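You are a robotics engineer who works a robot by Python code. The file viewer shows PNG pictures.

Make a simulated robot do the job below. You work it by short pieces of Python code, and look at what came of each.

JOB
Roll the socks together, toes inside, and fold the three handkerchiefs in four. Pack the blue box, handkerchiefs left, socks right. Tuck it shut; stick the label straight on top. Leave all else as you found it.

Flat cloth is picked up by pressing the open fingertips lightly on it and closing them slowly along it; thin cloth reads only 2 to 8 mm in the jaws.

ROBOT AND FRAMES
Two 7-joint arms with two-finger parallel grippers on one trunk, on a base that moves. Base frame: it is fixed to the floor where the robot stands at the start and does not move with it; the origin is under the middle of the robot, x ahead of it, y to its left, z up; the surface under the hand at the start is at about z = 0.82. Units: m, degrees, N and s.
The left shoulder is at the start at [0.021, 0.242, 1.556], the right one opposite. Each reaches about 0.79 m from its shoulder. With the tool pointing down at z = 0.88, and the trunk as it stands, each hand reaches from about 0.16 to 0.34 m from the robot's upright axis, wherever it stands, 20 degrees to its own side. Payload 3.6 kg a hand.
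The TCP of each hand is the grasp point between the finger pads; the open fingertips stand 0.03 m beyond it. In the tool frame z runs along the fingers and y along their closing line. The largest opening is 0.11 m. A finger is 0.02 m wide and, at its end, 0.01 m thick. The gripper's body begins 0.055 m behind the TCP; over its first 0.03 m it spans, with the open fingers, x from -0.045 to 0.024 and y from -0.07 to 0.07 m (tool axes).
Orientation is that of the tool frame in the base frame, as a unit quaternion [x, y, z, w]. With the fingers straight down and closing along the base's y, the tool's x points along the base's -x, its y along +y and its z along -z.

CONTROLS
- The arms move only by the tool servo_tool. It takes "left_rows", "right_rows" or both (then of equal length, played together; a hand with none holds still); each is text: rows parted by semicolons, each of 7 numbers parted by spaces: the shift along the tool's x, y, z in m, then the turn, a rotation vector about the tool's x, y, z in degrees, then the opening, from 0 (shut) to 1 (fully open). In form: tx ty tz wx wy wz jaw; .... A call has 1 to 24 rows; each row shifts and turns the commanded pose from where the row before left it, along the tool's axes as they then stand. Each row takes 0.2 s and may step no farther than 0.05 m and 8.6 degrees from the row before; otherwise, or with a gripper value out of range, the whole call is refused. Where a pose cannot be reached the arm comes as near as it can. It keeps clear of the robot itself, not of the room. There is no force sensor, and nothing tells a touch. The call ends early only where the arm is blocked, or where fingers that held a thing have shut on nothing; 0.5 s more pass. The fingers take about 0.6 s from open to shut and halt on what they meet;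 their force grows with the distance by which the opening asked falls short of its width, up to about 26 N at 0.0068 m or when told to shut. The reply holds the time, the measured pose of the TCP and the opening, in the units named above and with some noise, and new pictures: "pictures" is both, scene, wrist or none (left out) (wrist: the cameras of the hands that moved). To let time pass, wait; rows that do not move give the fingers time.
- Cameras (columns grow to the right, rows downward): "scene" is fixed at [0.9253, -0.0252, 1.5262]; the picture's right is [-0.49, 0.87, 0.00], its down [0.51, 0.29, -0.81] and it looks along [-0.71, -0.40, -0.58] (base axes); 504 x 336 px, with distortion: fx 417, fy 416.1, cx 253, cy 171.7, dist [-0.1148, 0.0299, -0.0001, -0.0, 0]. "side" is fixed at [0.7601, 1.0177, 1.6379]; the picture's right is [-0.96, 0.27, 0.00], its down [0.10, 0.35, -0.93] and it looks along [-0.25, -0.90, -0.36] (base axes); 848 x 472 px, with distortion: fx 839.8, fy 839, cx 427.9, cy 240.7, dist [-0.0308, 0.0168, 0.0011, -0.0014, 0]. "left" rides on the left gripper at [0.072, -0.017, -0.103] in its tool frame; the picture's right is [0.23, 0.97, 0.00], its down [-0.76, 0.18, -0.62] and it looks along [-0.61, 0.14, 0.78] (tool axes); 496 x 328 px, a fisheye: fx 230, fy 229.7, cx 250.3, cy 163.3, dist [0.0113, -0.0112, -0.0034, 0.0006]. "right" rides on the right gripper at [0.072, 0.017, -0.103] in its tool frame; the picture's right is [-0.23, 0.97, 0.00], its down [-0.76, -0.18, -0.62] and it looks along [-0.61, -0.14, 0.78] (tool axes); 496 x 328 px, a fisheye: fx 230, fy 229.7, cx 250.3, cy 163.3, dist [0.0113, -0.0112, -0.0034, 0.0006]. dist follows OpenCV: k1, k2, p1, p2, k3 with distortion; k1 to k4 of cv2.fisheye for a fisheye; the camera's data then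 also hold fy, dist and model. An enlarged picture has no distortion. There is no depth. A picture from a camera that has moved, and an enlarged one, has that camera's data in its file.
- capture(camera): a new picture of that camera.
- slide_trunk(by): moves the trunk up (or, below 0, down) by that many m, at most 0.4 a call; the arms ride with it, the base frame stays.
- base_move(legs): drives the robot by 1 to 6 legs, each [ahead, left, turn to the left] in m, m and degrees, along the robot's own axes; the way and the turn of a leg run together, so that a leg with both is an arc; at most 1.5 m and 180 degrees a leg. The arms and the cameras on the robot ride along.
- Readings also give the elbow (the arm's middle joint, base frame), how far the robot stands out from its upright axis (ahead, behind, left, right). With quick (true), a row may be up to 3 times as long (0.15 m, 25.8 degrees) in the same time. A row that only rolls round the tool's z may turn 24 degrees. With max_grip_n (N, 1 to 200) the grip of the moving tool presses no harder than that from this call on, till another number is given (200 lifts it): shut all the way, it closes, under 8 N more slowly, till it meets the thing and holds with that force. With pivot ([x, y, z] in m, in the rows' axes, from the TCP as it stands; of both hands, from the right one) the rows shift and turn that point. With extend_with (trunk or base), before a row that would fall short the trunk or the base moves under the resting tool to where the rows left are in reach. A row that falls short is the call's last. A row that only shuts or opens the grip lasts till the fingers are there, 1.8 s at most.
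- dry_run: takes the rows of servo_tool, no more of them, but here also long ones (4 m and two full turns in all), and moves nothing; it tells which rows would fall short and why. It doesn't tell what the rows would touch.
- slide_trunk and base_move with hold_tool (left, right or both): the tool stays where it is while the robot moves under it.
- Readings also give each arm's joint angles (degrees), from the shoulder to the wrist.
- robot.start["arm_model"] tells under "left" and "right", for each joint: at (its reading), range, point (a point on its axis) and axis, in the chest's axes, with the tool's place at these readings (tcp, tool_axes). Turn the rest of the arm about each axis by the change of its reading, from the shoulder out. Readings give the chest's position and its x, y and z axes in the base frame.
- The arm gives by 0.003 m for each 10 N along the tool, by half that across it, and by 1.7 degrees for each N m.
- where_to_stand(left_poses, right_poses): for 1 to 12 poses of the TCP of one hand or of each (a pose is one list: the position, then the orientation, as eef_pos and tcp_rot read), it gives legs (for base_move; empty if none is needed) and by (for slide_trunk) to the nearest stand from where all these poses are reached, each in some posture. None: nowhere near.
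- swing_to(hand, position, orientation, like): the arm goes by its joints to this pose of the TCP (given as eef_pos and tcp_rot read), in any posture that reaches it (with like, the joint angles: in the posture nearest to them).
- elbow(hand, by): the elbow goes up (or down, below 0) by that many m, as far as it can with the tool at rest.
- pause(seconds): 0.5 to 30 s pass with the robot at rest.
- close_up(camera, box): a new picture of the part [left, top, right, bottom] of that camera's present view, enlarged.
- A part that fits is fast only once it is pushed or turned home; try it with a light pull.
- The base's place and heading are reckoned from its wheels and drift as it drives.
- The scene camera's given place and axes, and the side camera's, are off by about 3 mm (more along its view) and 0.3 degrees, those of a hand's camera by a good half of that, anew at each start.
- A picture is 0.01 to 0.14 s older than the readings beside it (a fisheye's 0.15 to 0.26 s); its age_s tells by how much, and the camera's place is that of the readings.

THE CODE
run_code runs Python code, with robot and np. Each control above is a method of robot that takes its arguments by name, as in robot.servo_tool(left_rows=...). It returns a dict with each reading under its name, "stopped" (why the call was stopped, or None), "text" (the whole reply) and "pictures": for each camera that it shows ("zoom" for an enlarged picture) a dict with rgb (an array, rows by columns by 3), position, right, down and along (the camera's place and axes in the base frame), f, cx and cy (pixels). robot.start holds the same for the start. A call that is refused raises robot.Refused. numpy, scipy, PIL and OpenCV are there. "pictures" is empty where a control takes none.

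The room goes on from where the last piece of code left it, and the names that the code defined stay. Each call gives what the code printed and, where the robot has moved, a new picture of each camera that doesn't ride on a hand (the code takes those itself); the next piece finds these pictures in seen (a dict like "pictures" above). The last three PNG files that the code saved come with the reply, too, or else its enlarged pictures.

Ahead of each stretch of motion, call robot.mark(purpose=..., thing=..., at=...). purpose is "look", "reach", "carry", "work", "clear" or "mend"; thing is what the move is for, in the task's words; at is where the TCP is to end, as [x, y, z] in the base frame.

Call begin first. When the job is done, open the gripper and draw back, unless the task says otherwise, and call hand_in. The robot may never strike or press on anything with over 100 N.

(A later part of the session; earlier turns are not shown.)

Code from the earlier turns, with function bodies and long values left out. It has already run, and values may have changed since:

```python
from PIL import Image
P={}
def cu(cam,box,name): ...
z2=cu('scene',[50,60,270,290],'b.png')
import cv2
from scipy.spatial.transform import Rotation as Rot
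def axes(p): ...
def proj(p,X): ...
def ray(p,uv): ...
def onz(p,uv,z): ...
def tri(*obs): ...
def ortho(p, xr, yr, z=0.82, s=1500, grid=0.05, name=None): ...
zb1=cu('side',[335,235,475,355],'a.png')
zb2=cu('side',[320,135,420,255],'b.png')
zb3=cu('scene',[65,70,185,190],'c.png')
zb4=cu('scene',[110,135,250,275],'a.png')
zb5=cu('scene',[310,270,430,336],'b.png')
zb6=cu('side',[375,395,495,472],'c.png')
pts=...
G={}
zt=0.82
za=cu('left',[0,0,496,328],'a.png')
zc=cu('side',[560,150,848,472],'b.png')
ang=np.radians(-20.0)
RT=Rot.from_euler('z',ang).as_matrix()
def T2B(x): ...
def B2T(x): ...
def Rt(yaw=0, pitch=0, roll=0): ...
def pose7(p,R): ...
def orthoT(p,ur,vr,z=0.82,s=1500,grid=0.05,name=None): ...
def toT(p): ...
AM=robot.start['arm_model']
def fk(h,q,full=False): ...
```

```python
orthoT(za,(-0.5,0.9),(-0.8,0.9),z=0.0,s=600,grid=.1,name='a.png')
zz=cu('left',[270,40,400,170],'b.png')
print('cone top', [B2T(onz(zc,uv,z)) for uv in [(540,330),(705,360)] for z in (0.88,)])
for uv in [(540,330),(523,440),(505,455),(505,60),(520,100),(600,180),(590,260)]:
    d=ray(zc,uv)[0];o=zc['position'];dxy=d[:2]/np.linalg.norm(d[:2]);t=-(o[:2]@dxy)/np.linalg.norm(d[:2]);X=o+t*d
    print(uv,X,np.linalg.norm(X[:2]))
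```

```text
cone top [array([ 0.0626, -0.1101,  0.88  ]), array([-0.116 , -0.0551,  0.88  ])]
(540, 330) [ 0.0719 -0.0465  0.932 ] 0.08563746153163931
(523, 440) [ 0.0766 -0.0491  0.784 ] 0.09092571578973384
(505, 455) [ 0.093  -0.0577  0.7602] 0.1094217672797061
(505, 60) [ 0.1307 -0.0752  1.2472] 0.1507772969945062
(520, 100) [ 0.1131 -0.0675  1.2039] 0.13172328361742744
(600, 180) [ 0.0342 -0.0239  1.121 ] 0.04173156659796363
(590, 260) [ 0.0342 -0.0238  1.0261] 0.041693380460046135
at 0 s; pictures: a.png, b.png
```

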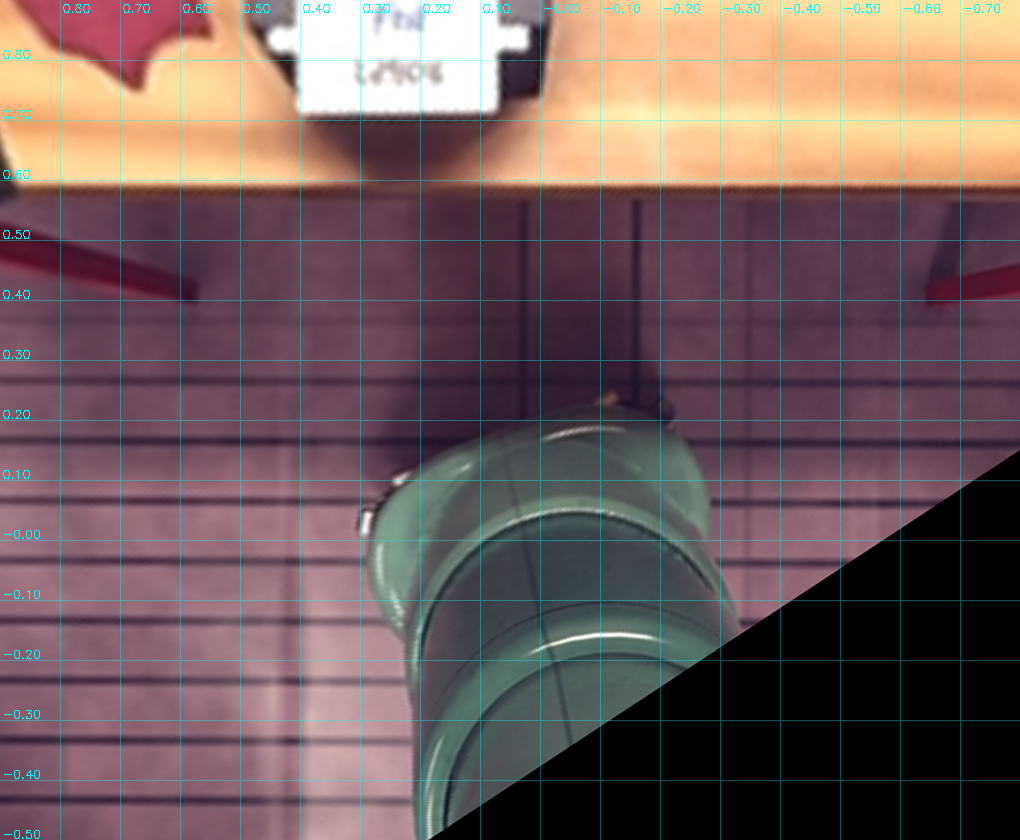

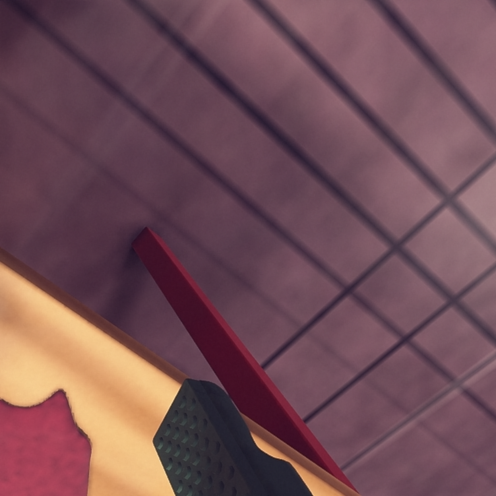

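```python
from scipy.optimize import least_squares
from scipy.interpolate import CubicSpline, PchipInterpolator
from scipy.spatial.transform import Slerp, RotationSpline
S={}      # last readings
CMD={}    # commanded pose per hand in table frame
JAW={'left':1.0,'right':1.0}
def upd(r):
    for k,v in r.items():
        if k not in('pictures','text'): S[k]=v
def meas(h): return B2T(S[h+'_eef_pos']), RT.T@Rot.from_quat(S[h+'_tcp_rot']).as_matrix()
upd(robot.start)
def sync(*hs):
    for h in hs or ('left','right'): CMD[h]=meas(h)
sync()
def ypr(R):
    z=R[:,2];pit=np.degrees(np.arccos(np.clip(-z[2],-1,1)))
    yaw=np.degrees(np.arctan2(z[1],z[0])) if pit>2 else np.degrees(np.arctan2(-R[1,0],-R[0,0]))
    ro=Rot.from_matrix(Rt(yaw,pit).T@R).as_rotvec(degrees=True)[2]
    return np.round([yaw,pit,ro],1)
def show():
    print('t',S['t'],'stopped',S.get('stopped'),'base',B2T([*S['robot x, y, heading'][:2],0])[:2],round(S['robot x, y, heading'][2]+20,2),'chest z',S['chest position'][2])
    for h in('left','right'):
        p,R=meas(h);print(' ',h,p,ypr(R),'open',S[h+'_opening'],'err mm',np.round((p-CMD[h][0])*1e3,1),round(np.degrees(Rot.from_matrix(CMD[h][1].T@R).magnitude()),1),'q',S[h+'_joint angles'],'elb',np.round(B2T(S[h+'_elbow']),2))
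def chestT():
    return B2T(S['chest position']), RT.T@np.array(S['chest axes']).T
def ik(h,p,R,chest=None,q0=None,w=0.002):
    cp,cR=chest if chest is not None else chestT()
    pc=cR.T@(np.array(p)-cp);Rc=cR.T@R
    rg=np.array(AM[h]['range']);q0=np.clip(np.array(S[h+'_joint angles'] if q0 is None else q0,float),rg[:,0]+2.1,rg[:,1]-2.1)
    q=q0.copy()
    for it in range(80):
        pp,RR,pts,axs=fk(h,q,True)
        e=np.r_[pc-pp,0.2*Rot.from_matrix(Rc@RR.T).as_rotvec()]
        if np.linalg.norm(e)<2e-4: break
        J=np.r_[np.cross(axs,pp-pts).T,0.2*axs.T]
        mid=rg.mean(1);half=(rg[:,1]-rg[:,0])/2
        Wi=np.ones(7)
        for k in range(3):
            Jw=J*Wi;dq=Wi*(Jw.T@np.linalg.solve(Jw@Jw.T+4e-4*np.eye(6),e))
            x=(q-mid)/half
            Wi=np.where(x*dq>0,np.clip((1-np.abs(x))*5,0.01,1),1)
        dq=np.degrees(dq);dq*=min(1,10/np.abs(dq).max())
        q=np.clip(q+dq,rg[:,0]+2,rg[:,1]-2)
    return q,np.linalg.norm(e),cp+cR@pts[3]
def path(start,wps,vmax=0.04,wmax=7.5,smooth=True,ease=True):
    # start=(p,R,jaw); wps list of (p,R,jaw); returns dense samples and cumulative cost
    K=[start]+list(wps)
    c=[0]
    for a,b in zip(K[:-1],K[1:]):
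        rv=Rot.from_matrix(a[1].T@b[1]).as_rotvec(degrees=True)
        c.append(c[-1]+max(np.linalg.norm(np.array(b[0])-a[0])/vmax,np.linalg.norm(rv)/wmax,0.3))
    return K,np.array(c)
def sample(K,c,n,smooth=True,ease=True):
    t=np.linspace(0,1,n+1)
    if ease and n>3:
        v=np.minimum(1,np.minimum(np.arange(n)+1,n-np.arange(n))/2.0);t=np.r_[0,np.cumsum(v)]/v.sum()
    t=np.clip(t*c[-1],0,c[-1])
    Ps=np.array([k[0] for k in K],float)
    p=PchipInterpolator(c,Ps)(t) if smooth and len(K)>2 else np.stack([np.interp(t,c,Ps[:,i]) for i in range(3)],-1)
    Rs=Slerp(c,Rot.from_matrix([k[1] for k in K]))(t).as_matrix()
    j=np.interp(t,c,[k[2] for k in K])
    return [(p[i],Rs[i],j[i]) for i in range(n+1)]
def torows(seq):
    out=[]
    for a,b in zip(seq[:-1],seq[1:]):
        d=a[1].T@(np.array(b[0])-a[0]);w=Rot.from_matrix(a[1].T@b[1]).as_rotvec(degrees=True)
        out.append(np.r_[d,w,np.clip(b[2],0,1)])
    return out
def rowtxt(rows): return '; '.join(' '.join(f'{x:.5f}' for x in r) for r in rows)
def fill(h,wps):
    p,R=CMD[h];j=JAW[h];out=[]
    for w in wps:
        w=list(w)+[None]*(3-len(w))
        p=p if w[0] is None else np.array(w[0],float);R=R if w[1] is None else w[1];j=j if w[2] is None else w[2]
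        out.append((p,R,j))
    return out
def plan(L=None,R=None,vmax=0.04,wmax=7.5,n=None,smooth=True,ease=True,lock=False):
    W={h:fill(h,w) for h,w in(('left',L),('right',R)) if w}
    KC={h:path((*CMD[h],JAW[h]),w,vmax,wmax) for h,w in W.items()}
    if lock and len(KC)==2:
        c=np.r_[0,np.cumsum(np.maximum(np.diff(KC['left'][1]),np.diff(KC['right'][1])))]
        KC={h:(KC[h][0],c) for h in KC}
    n=n or max(1,int(np.ceil(max(c[-1] for K,c in KC.values())))+(1 if ease else 0))
    while True:
        seqs={h:sample(K,c,n,smooth,ease) for h,(K,c) in KC.items()}
        rows={h:torows(s) for h,s in seqs.items()}
        if all(np.linalg.norm(r[:3])<0.0495 and (np.linalg.norm(r[3:6])<8.5 or (np.linalg.norm(r[:5])<1e-6 and abs(r[5])<23.9)) for rr in rows.values() for r in rr): return seqs
        n+=1
def check(seqs,chest=None,q0=None,every=3):
    res={}
    for h,s in seqs.items():
        q=None if q0 is None else q0[h];worst=0
        for i,(p,R_,j) in enumerate(s):
            q,e,el=ik(h,p,R_,chest,q);worst=max(worst,e)
            if every and (i%every==0 or i==len(s)-1): print(h,i,np.round(p,3),np.round(q),round(e,4),np.round(el,2))
        res[h]=q;print(h,'worst',round(worst,4))
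    return res
def dry(seqs):
    kw={}
    for h,s in seqs.items():
        if len(s)>25: s=[s[int(round(i))] for i in np.linspace(0,len(s)-1,25)]
        kw[h+'_rows']=rowtxt(torows(s))
    r=robot.dry_run(**kw);print('DRY:',r['text'][:900]);return r
def play(seqs,quiet=False,**kw):
    n=len(next(iter(seqs.values())))-1
    k=int(np.ceil(n/24));cuts=np.round(np.linspace(0,n,k+1)).astype(int)
    for a,b in zip(cuts[:-1],cuts[1:]):
        args={h+'_rows':rowtxt(torows(s[a:b+1])) for h,s in seqs.items()}
        r=robot.servo_tool(pictures='none',**args,**kw);upd(r);S['text']=r['text']
        for h,s in seqs.items(): CMD[h]=(np.array(s[b][0]),s[b][1]);JAW[h]=s[b][2]
        if r['stopped']:
            print('STOPPED',r['text']);show();sync(*seqs.keys());return False
    if not quiet: show()
    return True
def mark(purpose,thing,at): robot.mark(purpose=purpose,thing=thing,at=[round(float(x),3) for x in T2B(at)])
def cap(c): return robot.capture(camera=c)['pictures'][c]
ch=(np.array([0.16,0.30,1.24]),np.eye(3))
for h,p,R_ in [('left',[0.55,0.5,1.08],Rt(0,30)),('left',[0.88,0.55,0.84],Rt(0,45)),('right',[0.76,0.25,0.84],Rt(0,35)),('right',[0.43,0.25,0.85],Rt(0,0)),('left',[0.58,0.55,0.85],Rt(0,0))]:
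    print(h,p,ik(h,p,R_,ch))
```

```text
left [0.55, 0.5, 1.08] (array([  20.1552,  -21.    ,   -0.0999,  137.7199,   43.4949, -162.    ,   51.2328]), np.float64(0.03446632432338702), array([0.3074, 0.4301, 0.9768]))
left [0.88, 0.55, 0.84] (array([ 63.4458,   3.1482, -76.5001,   5.7652,  72.0116, -21.4369,  15.6439]), np.float64(0.02266153353822896), array([0.4601, 0.5588, 1.1014]))
right [0.76, 0.25, 0.84] (array([ 52.7483,   3.2972, -67.7575,  52.2502,  39.5952, -68.0041,  73.7927]), np.float64(6.001193405056611e-05), array([0.4355, 0.0675, 1.0597]))
right [0.43, 0.25, 0.85] (array([  39.7787,   22.2579,  -77.7687,  114.6923,   86.9668, -123.3123,  126.0954]), np.float64(1.662142330580017e-05), array([ 0.376 , -0.0333,  1.0141]))
left [0.58, 0.55, 0.85] (array([  20.6472,   18.3252,  -17.483 ,   95.3141,   78.5664, -140.6141,   73.7691]), np.float64(0.00016050536624545545), array([0.3111, 0.6318, 0.9703]))
at 0 s; pictures: none, as the robot has not moved
```

```python
def drive(u,v,hd=0,**kw):
    x,y,h=S['robot x, y, heading'];tg=T2B([u,v,0])[:2];th=np.radians(hd-20-h)
    d=Rot.from_euler('z',-np.radians(h)-th/2).apply([tg[0]-x,tg[1]-y,0])[:2]/np.sinc(th/2/np.pi)
    r=robot.base_move(legs=[[float(d[0]),float(d[1]),float(np.degrees(th))]],**kw);upd(r);sync();show()
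    if r['stopped']: print(r['text'])
def trunk(by,**kw):
    r=robot.slide_trunk(by=by,**kw);upd(r);sync();show()
    if r['stopped']: print(r['text'])
mark('reach','socks',[0.51,0.335,1.063])
drive(0.16,0.35)
PL=cap('left');PR=cap('right')
orthoT(PL,(0.3,1.1),(-0.1,0.8),s=900,grid=.1,name='a.png')
orthoT(PR,(0.3,1.1),(-0.1,0.8),s=900,grid=.1,name='b.png');
```

```text
t 3.5 stopped None base [0.1514 0.3652] 0.2 chest z 1.5559
  left [0.5035 0.345  1.0629] [ 0.4  0.2 -0. ] open 0.11 err mm [0. 0. 0.] 0.0 q [22.6, -3.3, -50.9, 74.0, 51.0, -110.4, 85.6] elb [0.31 0.56 1.28]
  right [0.4834 0.0149 1.0636] [-0.   0.5  0. ] open 0.11 err mm [0. 0. 0.] 0.0 q [27.2, 57.2, -64.7, 96.6, 75.0, -76.2, 61.7] elb [ 0.27 -0.13  1.39]
at 4 s; pictures: scene, side, a.png, b.png
```

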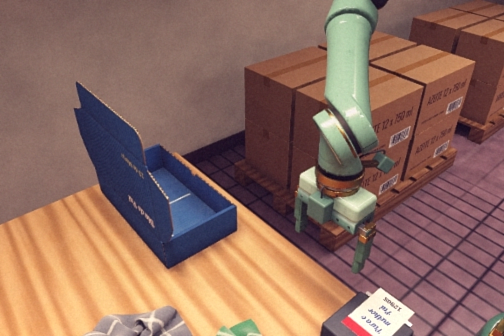

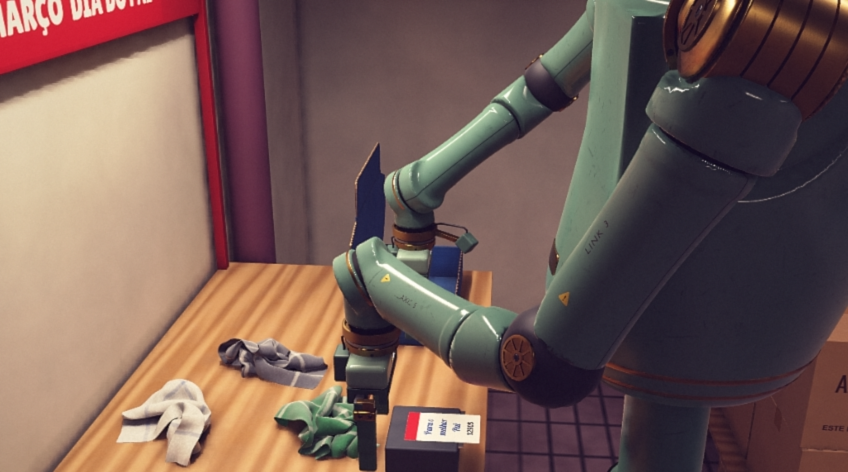

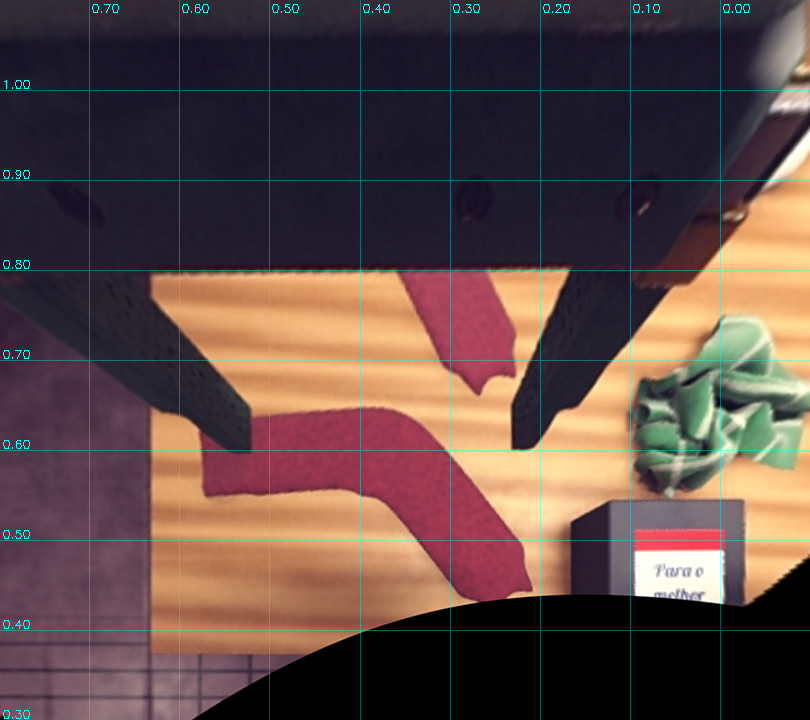

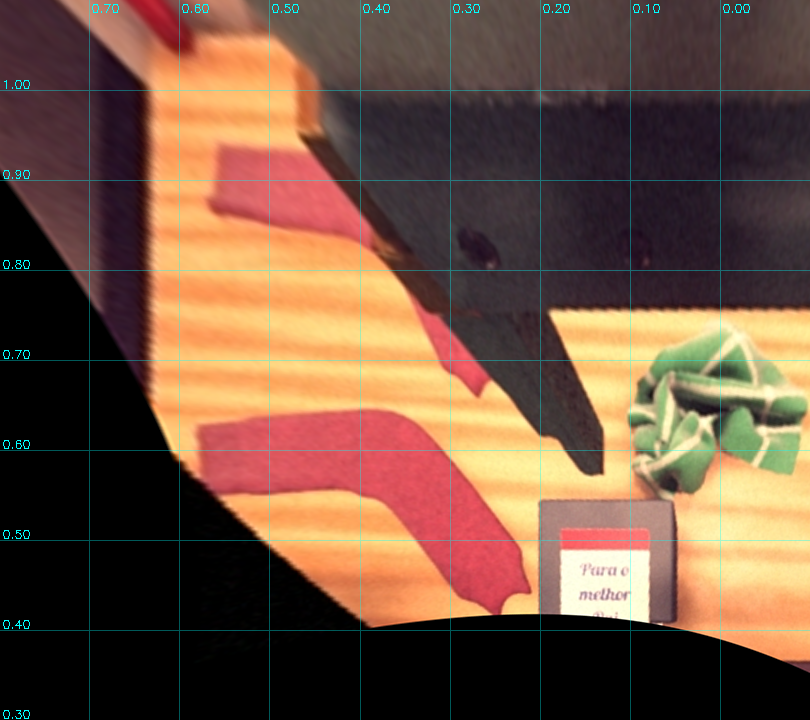

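```python
def fingerpts(p,R,op):
    out=[]
    for sg in(-1,1):
        out.append([p+R@np.array([x,sg*(op/2+y),0.03]) for x,y in[(-.01,0),(.01,0),(.01,.01),(-.01,.01)]])
    return np.array(out)
def drawpoly(im,pic,ptsT,col=(255,0,0),closed=True,sc=1):
    uv=(proj(pic,T2B(ptsT))+.5)*sc-.5
    cv2.polylines(im,[np.round(uv*16).astype(np.int32)],closed,col,1,cv2.LINE_AA,4)
def overlay(pic,name,hands=None,extra=(),sc=1):
    im=np.ascontiguousarray(pic['rgb'].copy())
    if sc!=1: im=cv2.resize(im,None,fx=sc,fy=sc,interpolation=cv2.INTER_CUBIC)
    for p,R_,op in (hands if hands is not None else [(*meas(h),S[h+'_opening']) for h in('left','right')]):
        for f in fingerpts(p,R_,op): drawpoly(im,pic,f,sc=sc)
    for e in extra: drawpoly(im,pic,np.array(e),(0,255,0),sc=sc)
    Image.fromarray(im).save(name)
st=robot.start
H0=[(B2T(st[h+'_eef_pos']),RT.T@Rot.from_quat(st[h+'_tcp_rot']).as_matrix(),0.11) for h in('left','right')]
overlay(zb1,'a.png',H0);overlay(z2,'b.png',H0,sc=2)
zs=cu('scene',[280,190,390,290],'c.png');overlay(zs,'c.png',sc=2)
```

```text
at 4 s; pictures: a.png, b.png, c.png
```

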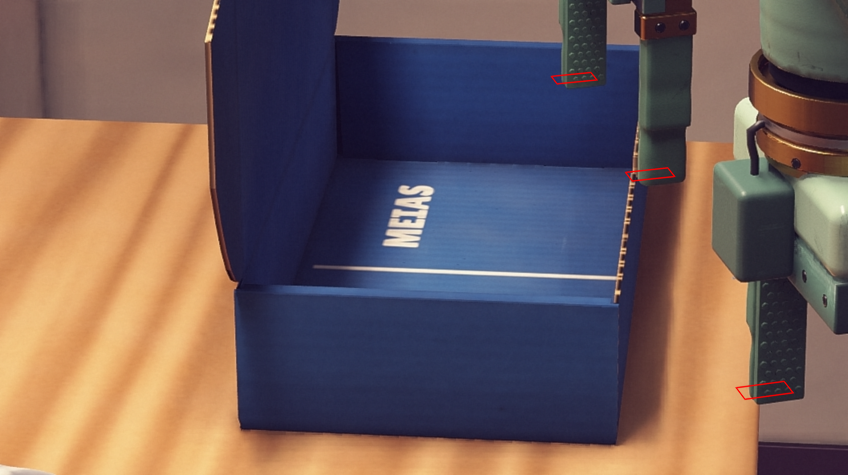

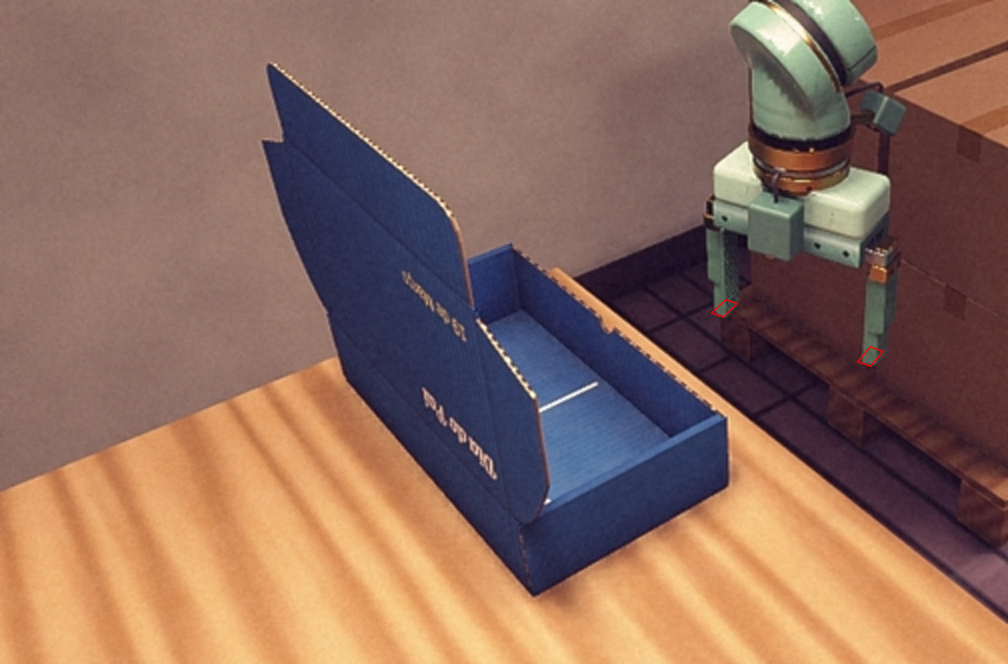

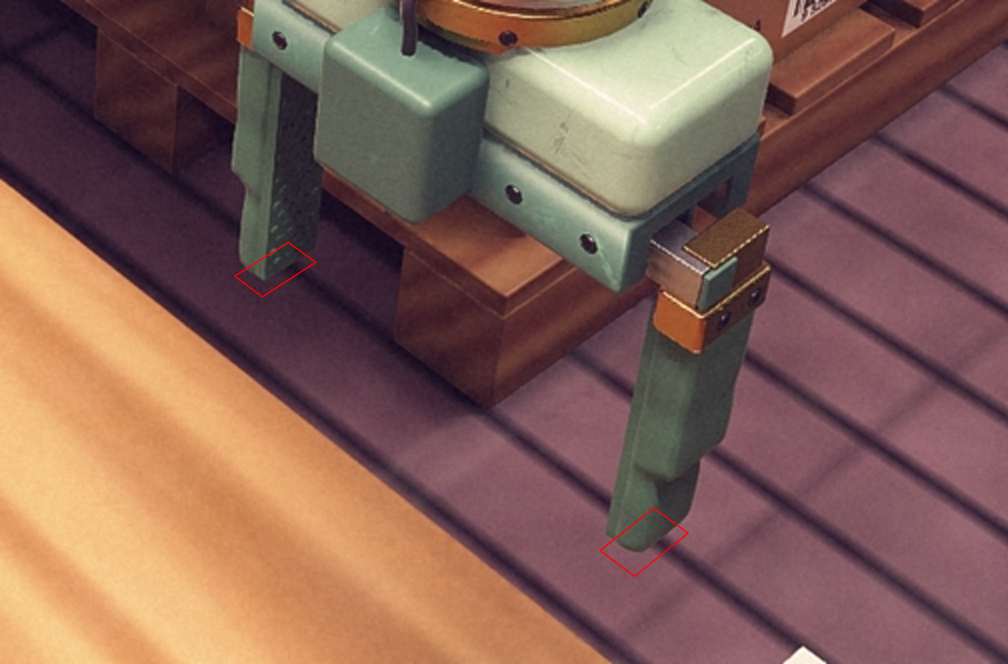

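```python
def RL(yaw=0,pitch=0,roll=0): return Rt(yaw,pitch,180+roll)   # camera on the far/top side
def tip2tcp(tip,R): return np.array(tip,float)-0.03*R[:,2]
sq=plan(L=[([0.56,0.44,1.07],Rt(0,22,90)),([0.62,0.52,1.07],RL(0,45))],R=[([0.52,0.12,1.07],Rt(12,12,-90)),([0.57,0.20,1.05],RL(25,25))],wmax=8.2)
qs=check(sq,every=6);dry(sq)
ch=(chestT()[0]+[0,0,-0.42],np.eye(3))
for h,p,R_ in [('left',[0.62,0.52,1.07],RL(0,45)),('left',tip2tcp([0.89,0.53,0.82],RL(0,52)),RL(0,52)),('left',tip2tcp([0.59,0.54,0.82],RL(0,30)),RL(0,30)),('right',[0.57,0.20,1.05],RL(25,25)),('right',tip2tcp([0.71,0.27,0.82],RL(29,25)),RL(29,25)),('right',tip2tcp([0.46,0.26,0.82],RL(38,25)),RL(38,25))]:
    q,e,el=ik(h,p,R_,ch,qs[h]);qs[h]=q;print(h,np.round(p,3),np.round(q),round(e,4),el)
```

```text
left 0 [0.503 0.345 1.063] [  23.   -3.  -51.   74.   51. -110.   86.] 0.0 [0.31 0.56 1.28]
left 6 [0.527 0.387 1.067] [  28.    6.  -62.   80.   51. -106.   54.] 0.0 [0.33 0.61 1.29]
left 12 [0.553 0.43  1.07 ] [ 35.  18. -74.  87.  46. -91.  16.] 0.0 [0.35 0.67 1.31]
left 18 [0.58  0.469 1.07 ] [ 43.  24. -88.  88.  38. -83. -16.] 0.0 [0.38 0.7  1.34]
left 24 [0.608 0.506 1.07 ] [  51.   28. -103.   88.   25.  -72.  -44.] 0.0 [0.39 0.72 1.37]
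left 27 [0.62 0.52 1.07] [  55.   30. -110.   87.   17.  -65.  -55.] 0.0 [0.4  0.73 1.38]
left worst 0.0
right 0 [0.483 0.015 1.064] [ 27.  57. -65.  97.  75. -76.  62.] 0.0 [ 0.27 -0.13  1.39]
right 6 [0.497 0.063 1.069] [ 31.  53. -70. 101.  67. -78.  30.] 0.0 [ 0.29 -0.11  1.38]
right 12 [0.515 0.11  1.07 ] [ 36.  49. -77. 101.  60. -74. -11.] 0.0 [ 0.31 -0.1   1.38]
right 18 [0.536 0.15  1.067] [ 41.  44. -85.  99.  52. -69. -49.] 0.0 [ 0.34 -0.08  1.37]
right 24 [0.559 0.187 1.056] [ 49.  39. -96.  93.  44. -57. -90.] 0.0 [ 0.37 -0.05  1.38]
right 27 [0.57 0.2  1.05] [  52.   36. -102.   90.   43.  -49. -109.] 0.0 [ 0.38 -0.04  1.39]
right worst 0.0002
DRY: every row is in reach
left [0.62 0.52 1.07] [ 101.   45.  -89.  125.   90. -103.  -66.] 0.0001 [0.4116 0.7992 1.1839]
left [0.866 0.53  0.838] [  73.   15.  -95.   45.   47.  -40. -107.] 0.0 [0.4696 0.6515 1.0449]
left [0.575 0.54  0.846] [ 73.  48. -97. 123.  67. -91. -69.] 0.0 [0.3954 0.8112 1.0666]
right [0.57 0.2  1.05] [ 104.   50.  -89.  123.  113.  -94. -101.] 0.0001 [ 0.392  -0.1017  1.19  ]
right [0.699 0.264 0.847] [  76.   28.  -91.   85.   84.  -71. -126.] 0.0 [ 0.4556 -0.0022  1.0671]
right [0.45  0.252 0.847] [  71.   45. -101.  141.   66.  -88.  -90.] 0.0001 [ 0.4002 -0.0843  1.0549]
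at 4 s; pictures: scene, side
```

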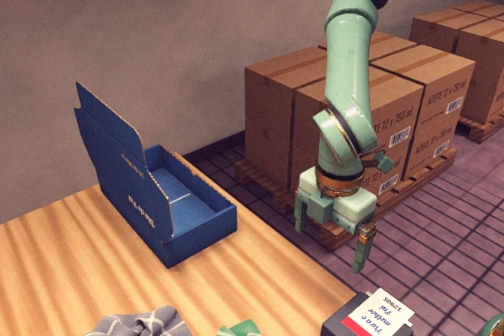

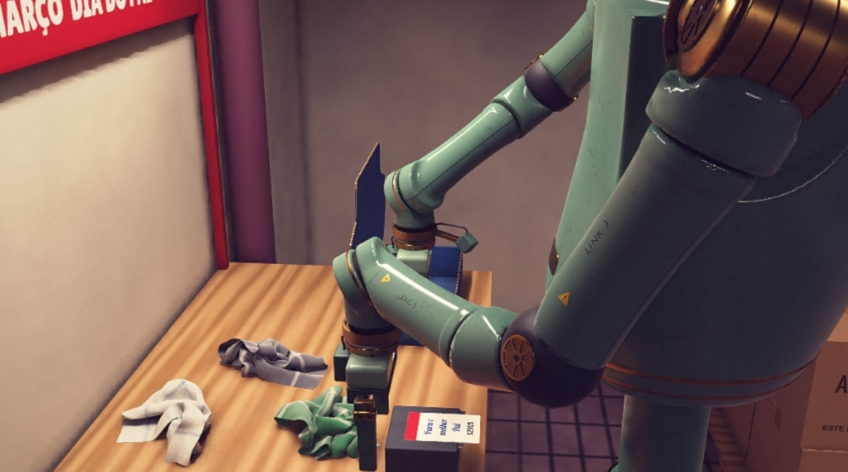

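```python
sq=plan(L=[([0.57,0.44,1.07],Rt(0,22,90),0.7),([0.66,0.52,1.08],RL(0,45),0.42)],R=[([0.53,0.12,1.07],Rt(12,12,-90),0.7),([0.60,0.22,1.05],RL(25,22),0.42)],wmax=8.4,ease=False,n=24)
print(len(sq['left']));dry(sq)
mark('reach','socks',[0.66,0.52,1.08])
play(sq)
trunk(-0.4,hold_tool='both')
PL=cap('left');PR=cap('right')
orthoT(PL,(0.35,1.05),(0.1,0.7),s=1200,grid=.05,name='a.png')
orthoT(PR,(0.35,1.05),(0.1,0.7),s=1200,grid=.05,name='b.png');
```

```text
26
DRY: every row is in reach
t 9.5 stopped None base [0.1513 0.3651] 0.3 chest z 1.5566
  left [0.6599 0.5209 1.0809] [  0.2  45.  180. ] open 0.046 err mm [-0.1  0.9  0.9] 0.2 q [57.2, 27.4, -108.0, 80.2, 20.3, -59.5, -60.8] elb [0.41 0.72 1.39]
  right [0.6001 0.2211 1.05  ] [ 24.7  22.  179.5] open 0.046 err mm [ 0.1  1.1 -0. ] 0.2 q [53.2, 29.7, -98.8, 80.8, 53.4, -51.6, -117.6] elb [ 0.4  -0.01  1.38]
t 16.1 stopped None base [0.1513 0.3651] 0.3 chest z 1.157
  left [0.6601 0.5215 1.0809] [  0.   45.  179.8] open 0.046 err mm [0. 0. 0.] 0.0 q [109.6, 45.7, -87.2, 130.1, 90.7, -107.4, -61.5] elb [0.47 0.8  1.19]
  right [0.6001 0.2212 1.0509] [ 24.4  22.2 179.2] open 0.046 err mm [0. 0. 0.] 0.0 q [109.6, 46.6, -85.1, 128.0, 114.7, -100.4, -91.7] elb [ 0.47 -0.09  1.19]
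at 16 s; pictures: scene, side, a.png, b.png
```

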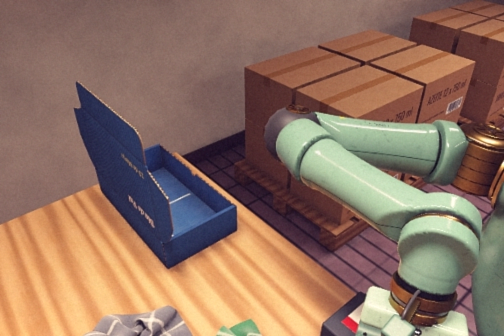

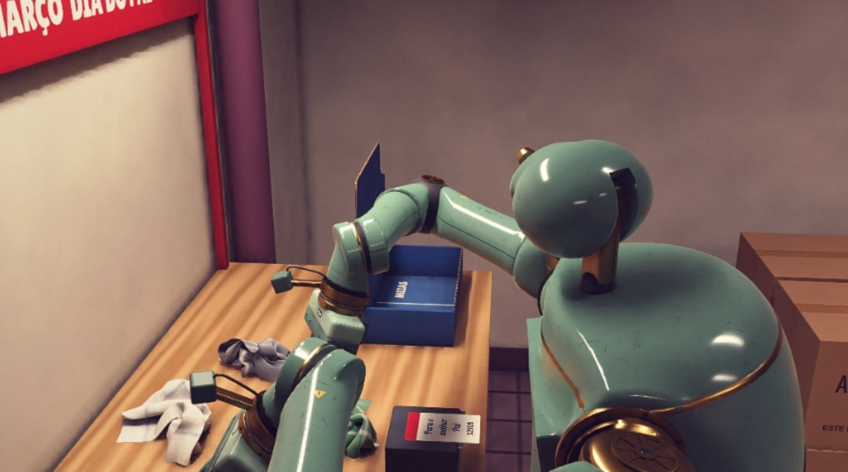

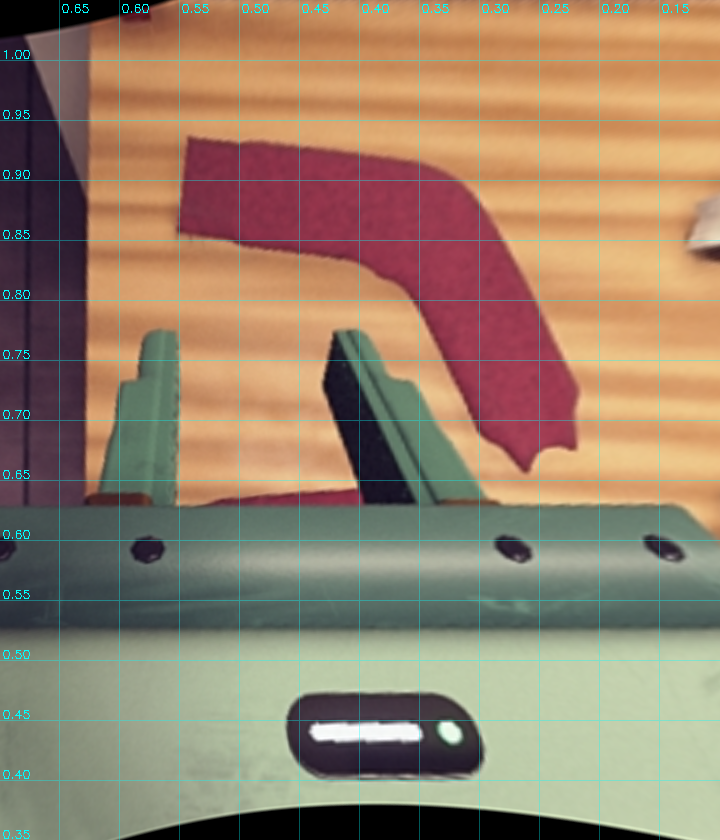

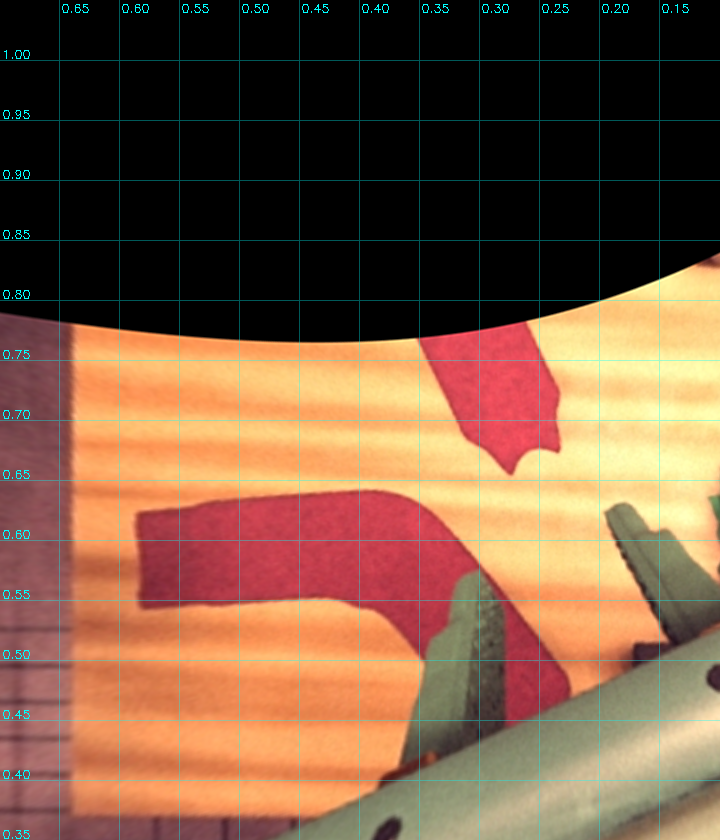

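```python
PL0,PR0=PL,PR
RLc=RL(-6,50);RRt=RL(26,22)
sq=plan(L=[(tip2tcp([0.888,0.510,0.865],RLc),RLc)],R=[(tip2tcp([0.705,0.268,0.865],RRt),RRt)])
check(sq,every=0);d=dry(sq)
if 'every row' in d['text']:
    mark('reach','socks',sq['left'][-1][0]);play(sq)
PL=cap('left');PR=cap('right')
overlay(PL,'a.png',sc=2);overlay(PR,'b.png',sc=2)
a=orthoT(PL,(0.8,1.0),(0.4,0.62),s=2500,grid=.02);b=orthoT(PR,(0.6,0.8),(0.16,0.38),s=2500,grid=.02)
Image.fromarray(np.hstack([a[:499],b[:499]])).save('c.png')
```

```text
left worst 0.0001
right worst 0.0
DRY: every row is in reach
t 19.0 stopped None base [0.1513 0.3651] 0.3 chest z 1.157
  left [0.8656 0.5119 0.8843] [  -5.7   50.2 -179.6] open 0.046 err mm [ 0.5 -0.5  0. ] 0.4 q [83.7, 27.4, -90.9, 75.1, 46.8, -55.2, -99.7] elb [0.51 0.72 1.07]
  right [0.6942 0.2634 0.8918] [  26.4   21.7 -179.7] open 0.046 err mm [-0.7  0.3 -1. ] 0.3 q [86.6, 33.2, -88.2, 103.1, 86.7, -85.1, -108.4] elb [ 0.51 -0.03  1.09]
at 19 s; pictures: scene, side, a.png, b.png, c.png
```

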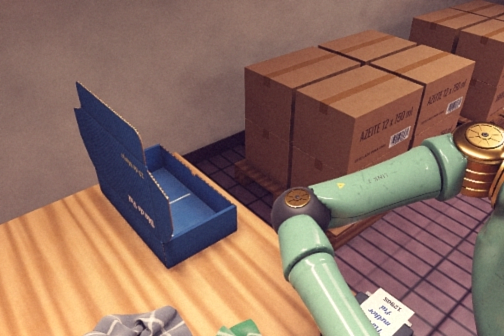

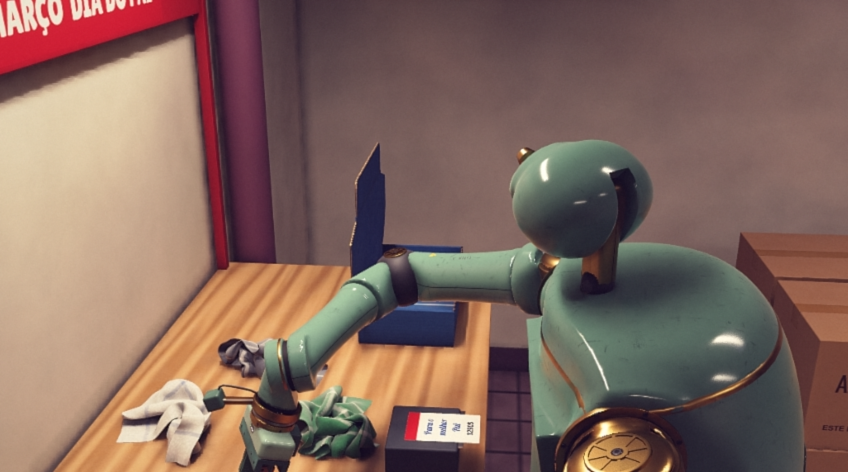

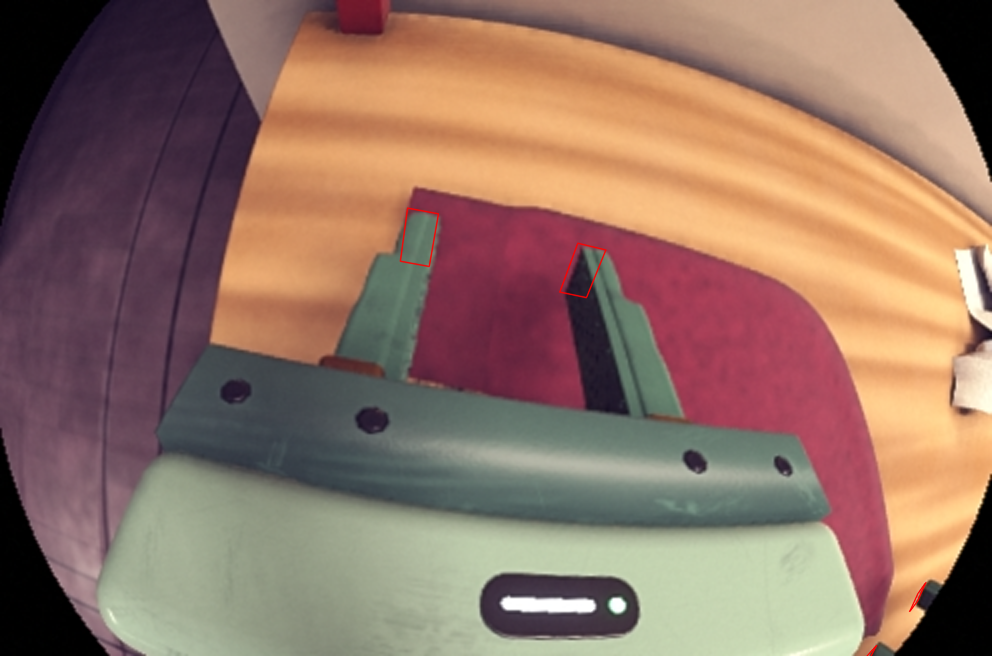

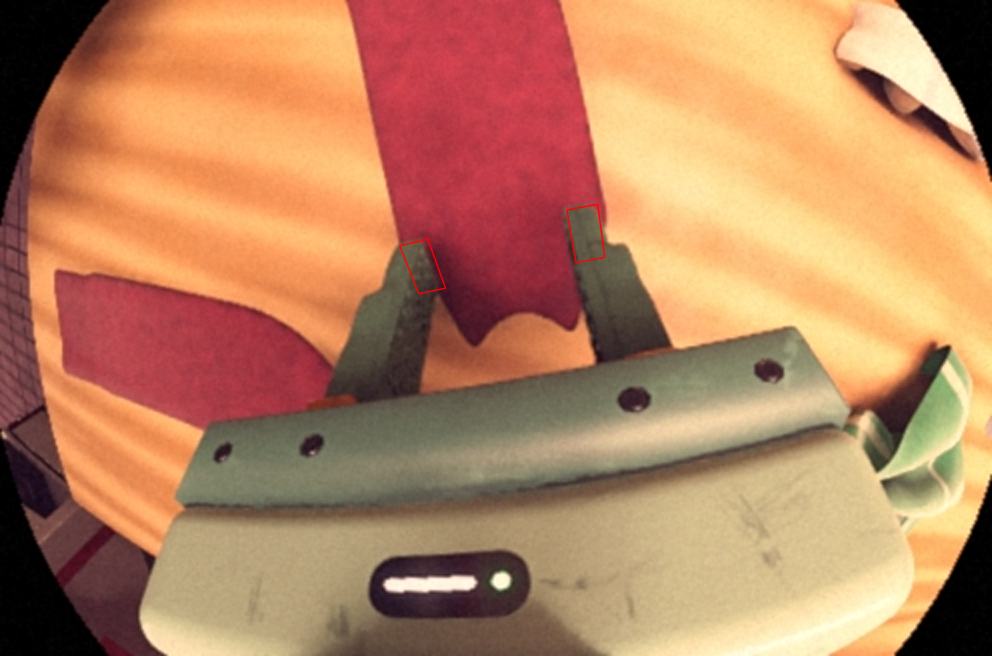

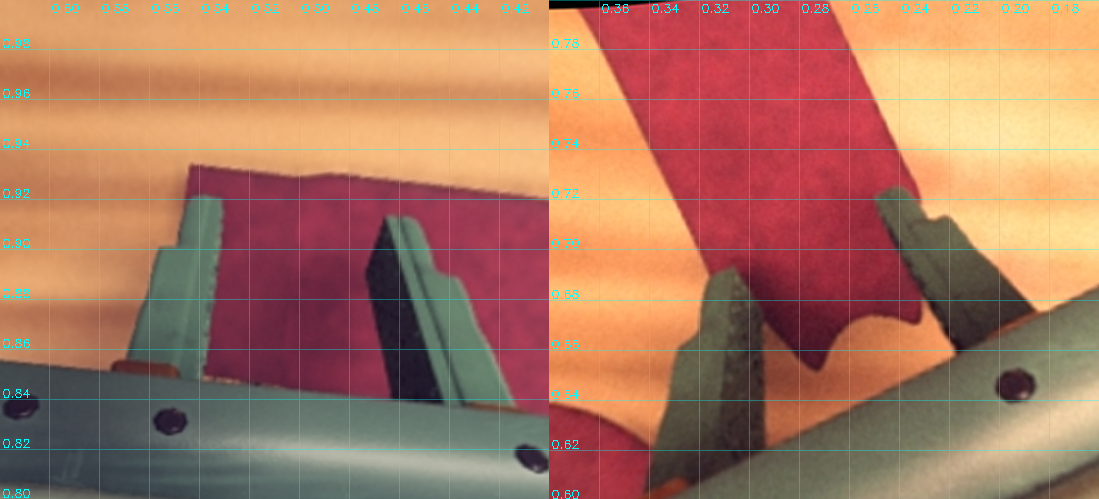

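```python
def low2tcp(c,R):
    x=R[:,0];s=-np.sign(x[2])*min(1,abs(x[2])/0.1)
    return np.array(c,float)-0.03*R[:,2]-s*0.009*x
def lowpt(h,cmd=False):
    p,R=CMD[h] if cmd else meas(h);return p-low2tcp([0,0,0],R)
mark('reach','socks',low2tcp([0.89,0.507,0.821],RLc))
play(plan(L=[(low2tcp([0.889,0.507,0.821],RLc),RLc)],R=[(low2tcp([0.703,0.269,0.821],RRt),RRt)],vmax=0.015))
print(lowpt('left'),lowpt('right'))
def zoomtips(name='c.png',hs=('left','right'),box=(170,70,330,230)):
    ims=[];Z={}
    for h in hs:
        Z[h]=robot.close_up(camera=h,box=list(box))['pictures']['zoom'];ims.append(Z[h]['rgb'])
    Image.fromarray(np.hstack(ims)).save(name);return Z
Z=zoomtips()
```

```text
t 20.1 stopped None base [0.1513 0.3651] 0.3 chest z 1.1576
  left [0.8716 0.5087 0.8527] [  -5.6   50.6 -179.8] open 0.0458 err mm [-0.3 -0.1  5.5] 0.7 q [80.6, 24.1, -91.4, 68.2, 42.2, -49.8, -100.1] elb [0.51 0.7  1.05]
  right [0.6988 0.2679 0.8568] [ 26.   22.1 180. ] open 0.046 err mm [-1.6  0.1  4.6] 0.1 q [82.4, 31.3, -89.0, 98.8, 81.3, -81.1, -110.9] elb [ 0.5  -0.02  1.07]
[0.889  0.507  0.8267] [0.7015 0.2691 0.8256]
at 20 s; pictures: scene, side, c.png
```

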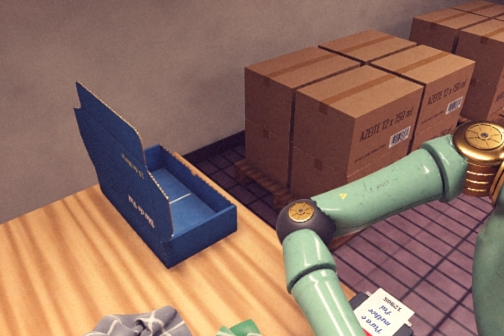

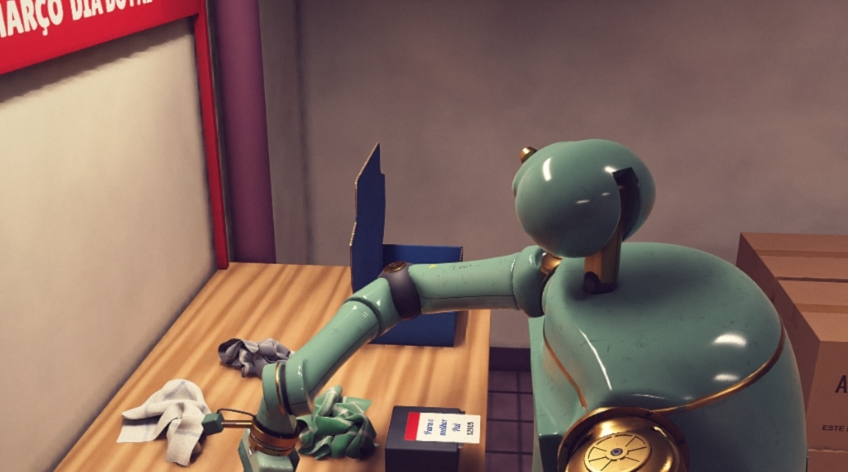

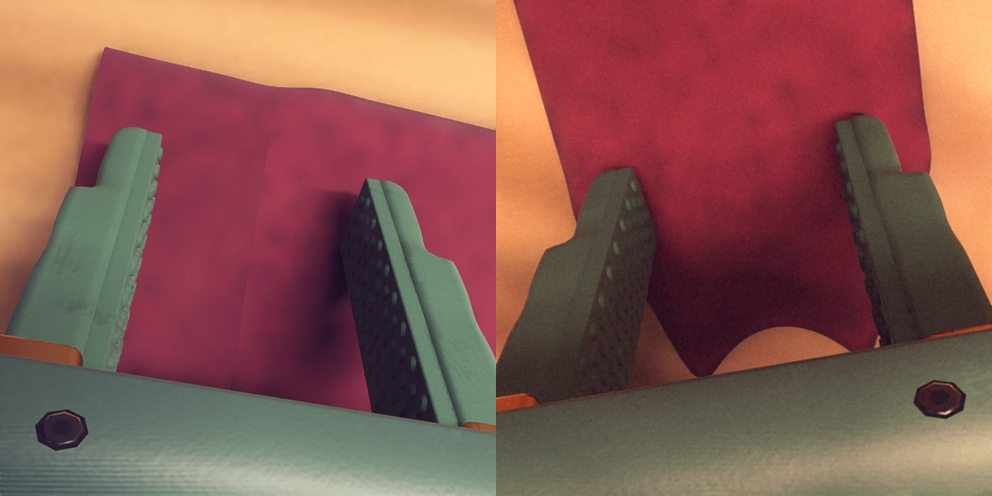

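```python
def rel(h,d): return CMD[h][0]+np.array(d,float)
mark('work','socks',rel('left',[0,0,0.003]))
play(plan(L=[(rel('left',[0,0,0.0035]),None,0.38),(None,None,0.25),(None,None,0.12),(None,None,0.0)],R=[(rel('right',[0,0,0.003]),None,0.38),(None,None,0.25),(None,None,0.12),(None,None,0)],n=8,ease=False))
print(lowpt('left'),lowpt('right'))
Z=zoomtips()
```

```text
t 22.9 stopped None base [0.1513 0.3651] 0.2 chest z 1.157
  left [0.8715 0.508  0.8528] [ -6.4  50.8 180. ] open 0.0036 err mm [-0.4 -0.8  2.1] 0.9 q [80.6, 24.5, -91.4, 68.9, 42.1, -49.6, -100.2] elb [0.51 0.7  1.05]
  right [0.699  0.2686 0.8568] [  26.    21.9 -180. ] open 0.0033 err mm [-1.4  0.8  1.6] 0.1 q [82.5, 31.2, -89.0, 99.1, 81.4, -81.4, -110.3] elb [ 0.5  -0.02  1.07]
[0.889  0.5061 0.8269] [0.7016 0.2698 0.8256]
at 23 s; pictures: scene, side, c.png
```

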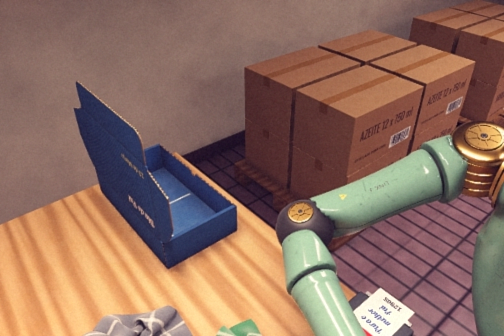

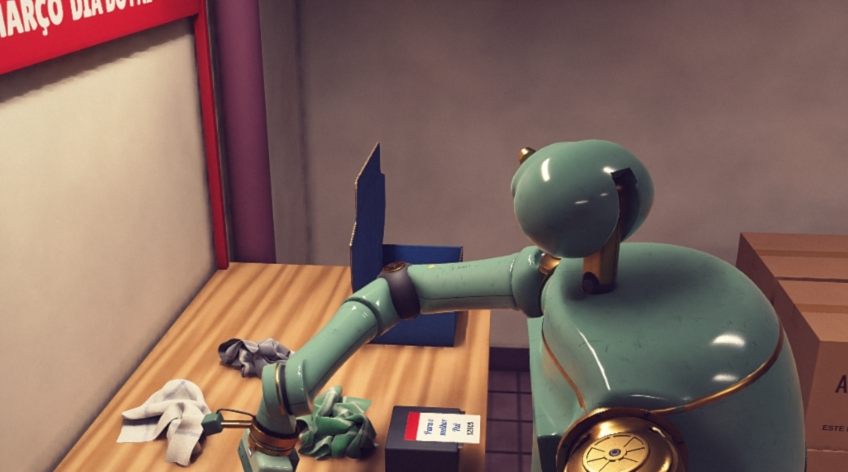

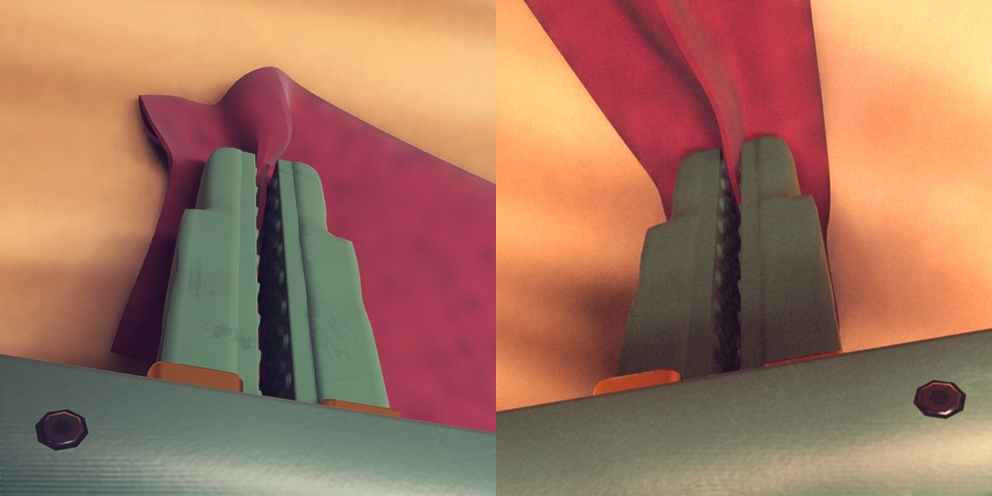

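```python
nrm=np.array([0.909,-0.417,0])
RLc2=RL(5.5,50);RRt2=RL(37.5,20)
tL=np.array([0.588,0.531,0.828]);tR=np.array([0.461,0.254,0.827])
aL=low2tcp(tL+0.14*nrm+[0,0.0,0.155],RLc2);aR=low2tcp(tR+0.14*nrm+[0,0.0,0.155],RRt2)
sq=plan(L=[((CMD['left'][0]+aL)/2+[0.015,0,0.015],RL(0,50)),(aL,RLc2)],R=[((CMD['right'][0]+aR)/2+[0.015,0,0.015],RL(32,21)),(aR,RRt2)],vmax=0.028,lock=True)
check(sq,every=0);d=dry(sq)
if 'every row' in d['text']:
    mark('carry','socks',aL);play(sq)
PL=cap('left');PR=cap('right')
overlay(PL,'a.png',sc=2);overlay(PR,'b.png',sc=2)
```

```text
left worst 0.0002
right worst 0.0001
DRY: every row is in reach
t 25.4 stopped None base [0.1513 0.3651] 0.3 chest z 1.1563
  left [0.698  0.4704 1.0083] [  5.2  50.  179.8] open 0.0036 err mm [-0.1 -0.6 -0.9] 0.2 q [92.4, 32.2, -86.0, 120.5, 72.9, -116.1, -51.6] elb [0.51 0.74 1.12]
  right [0.587  0.1945 1.013 ] [  38.2   19.7 -179.3] open 0.0033 err mm [ 0.2 -0.  -0.3] 0.4 q [101.3, 54.2, -83.0, 130.7, 112.5, -96.0, -111.1] elb [ 0.44 -0.12  1.16]
at 26 s; pictures: scene, side, a.png, b.png
```

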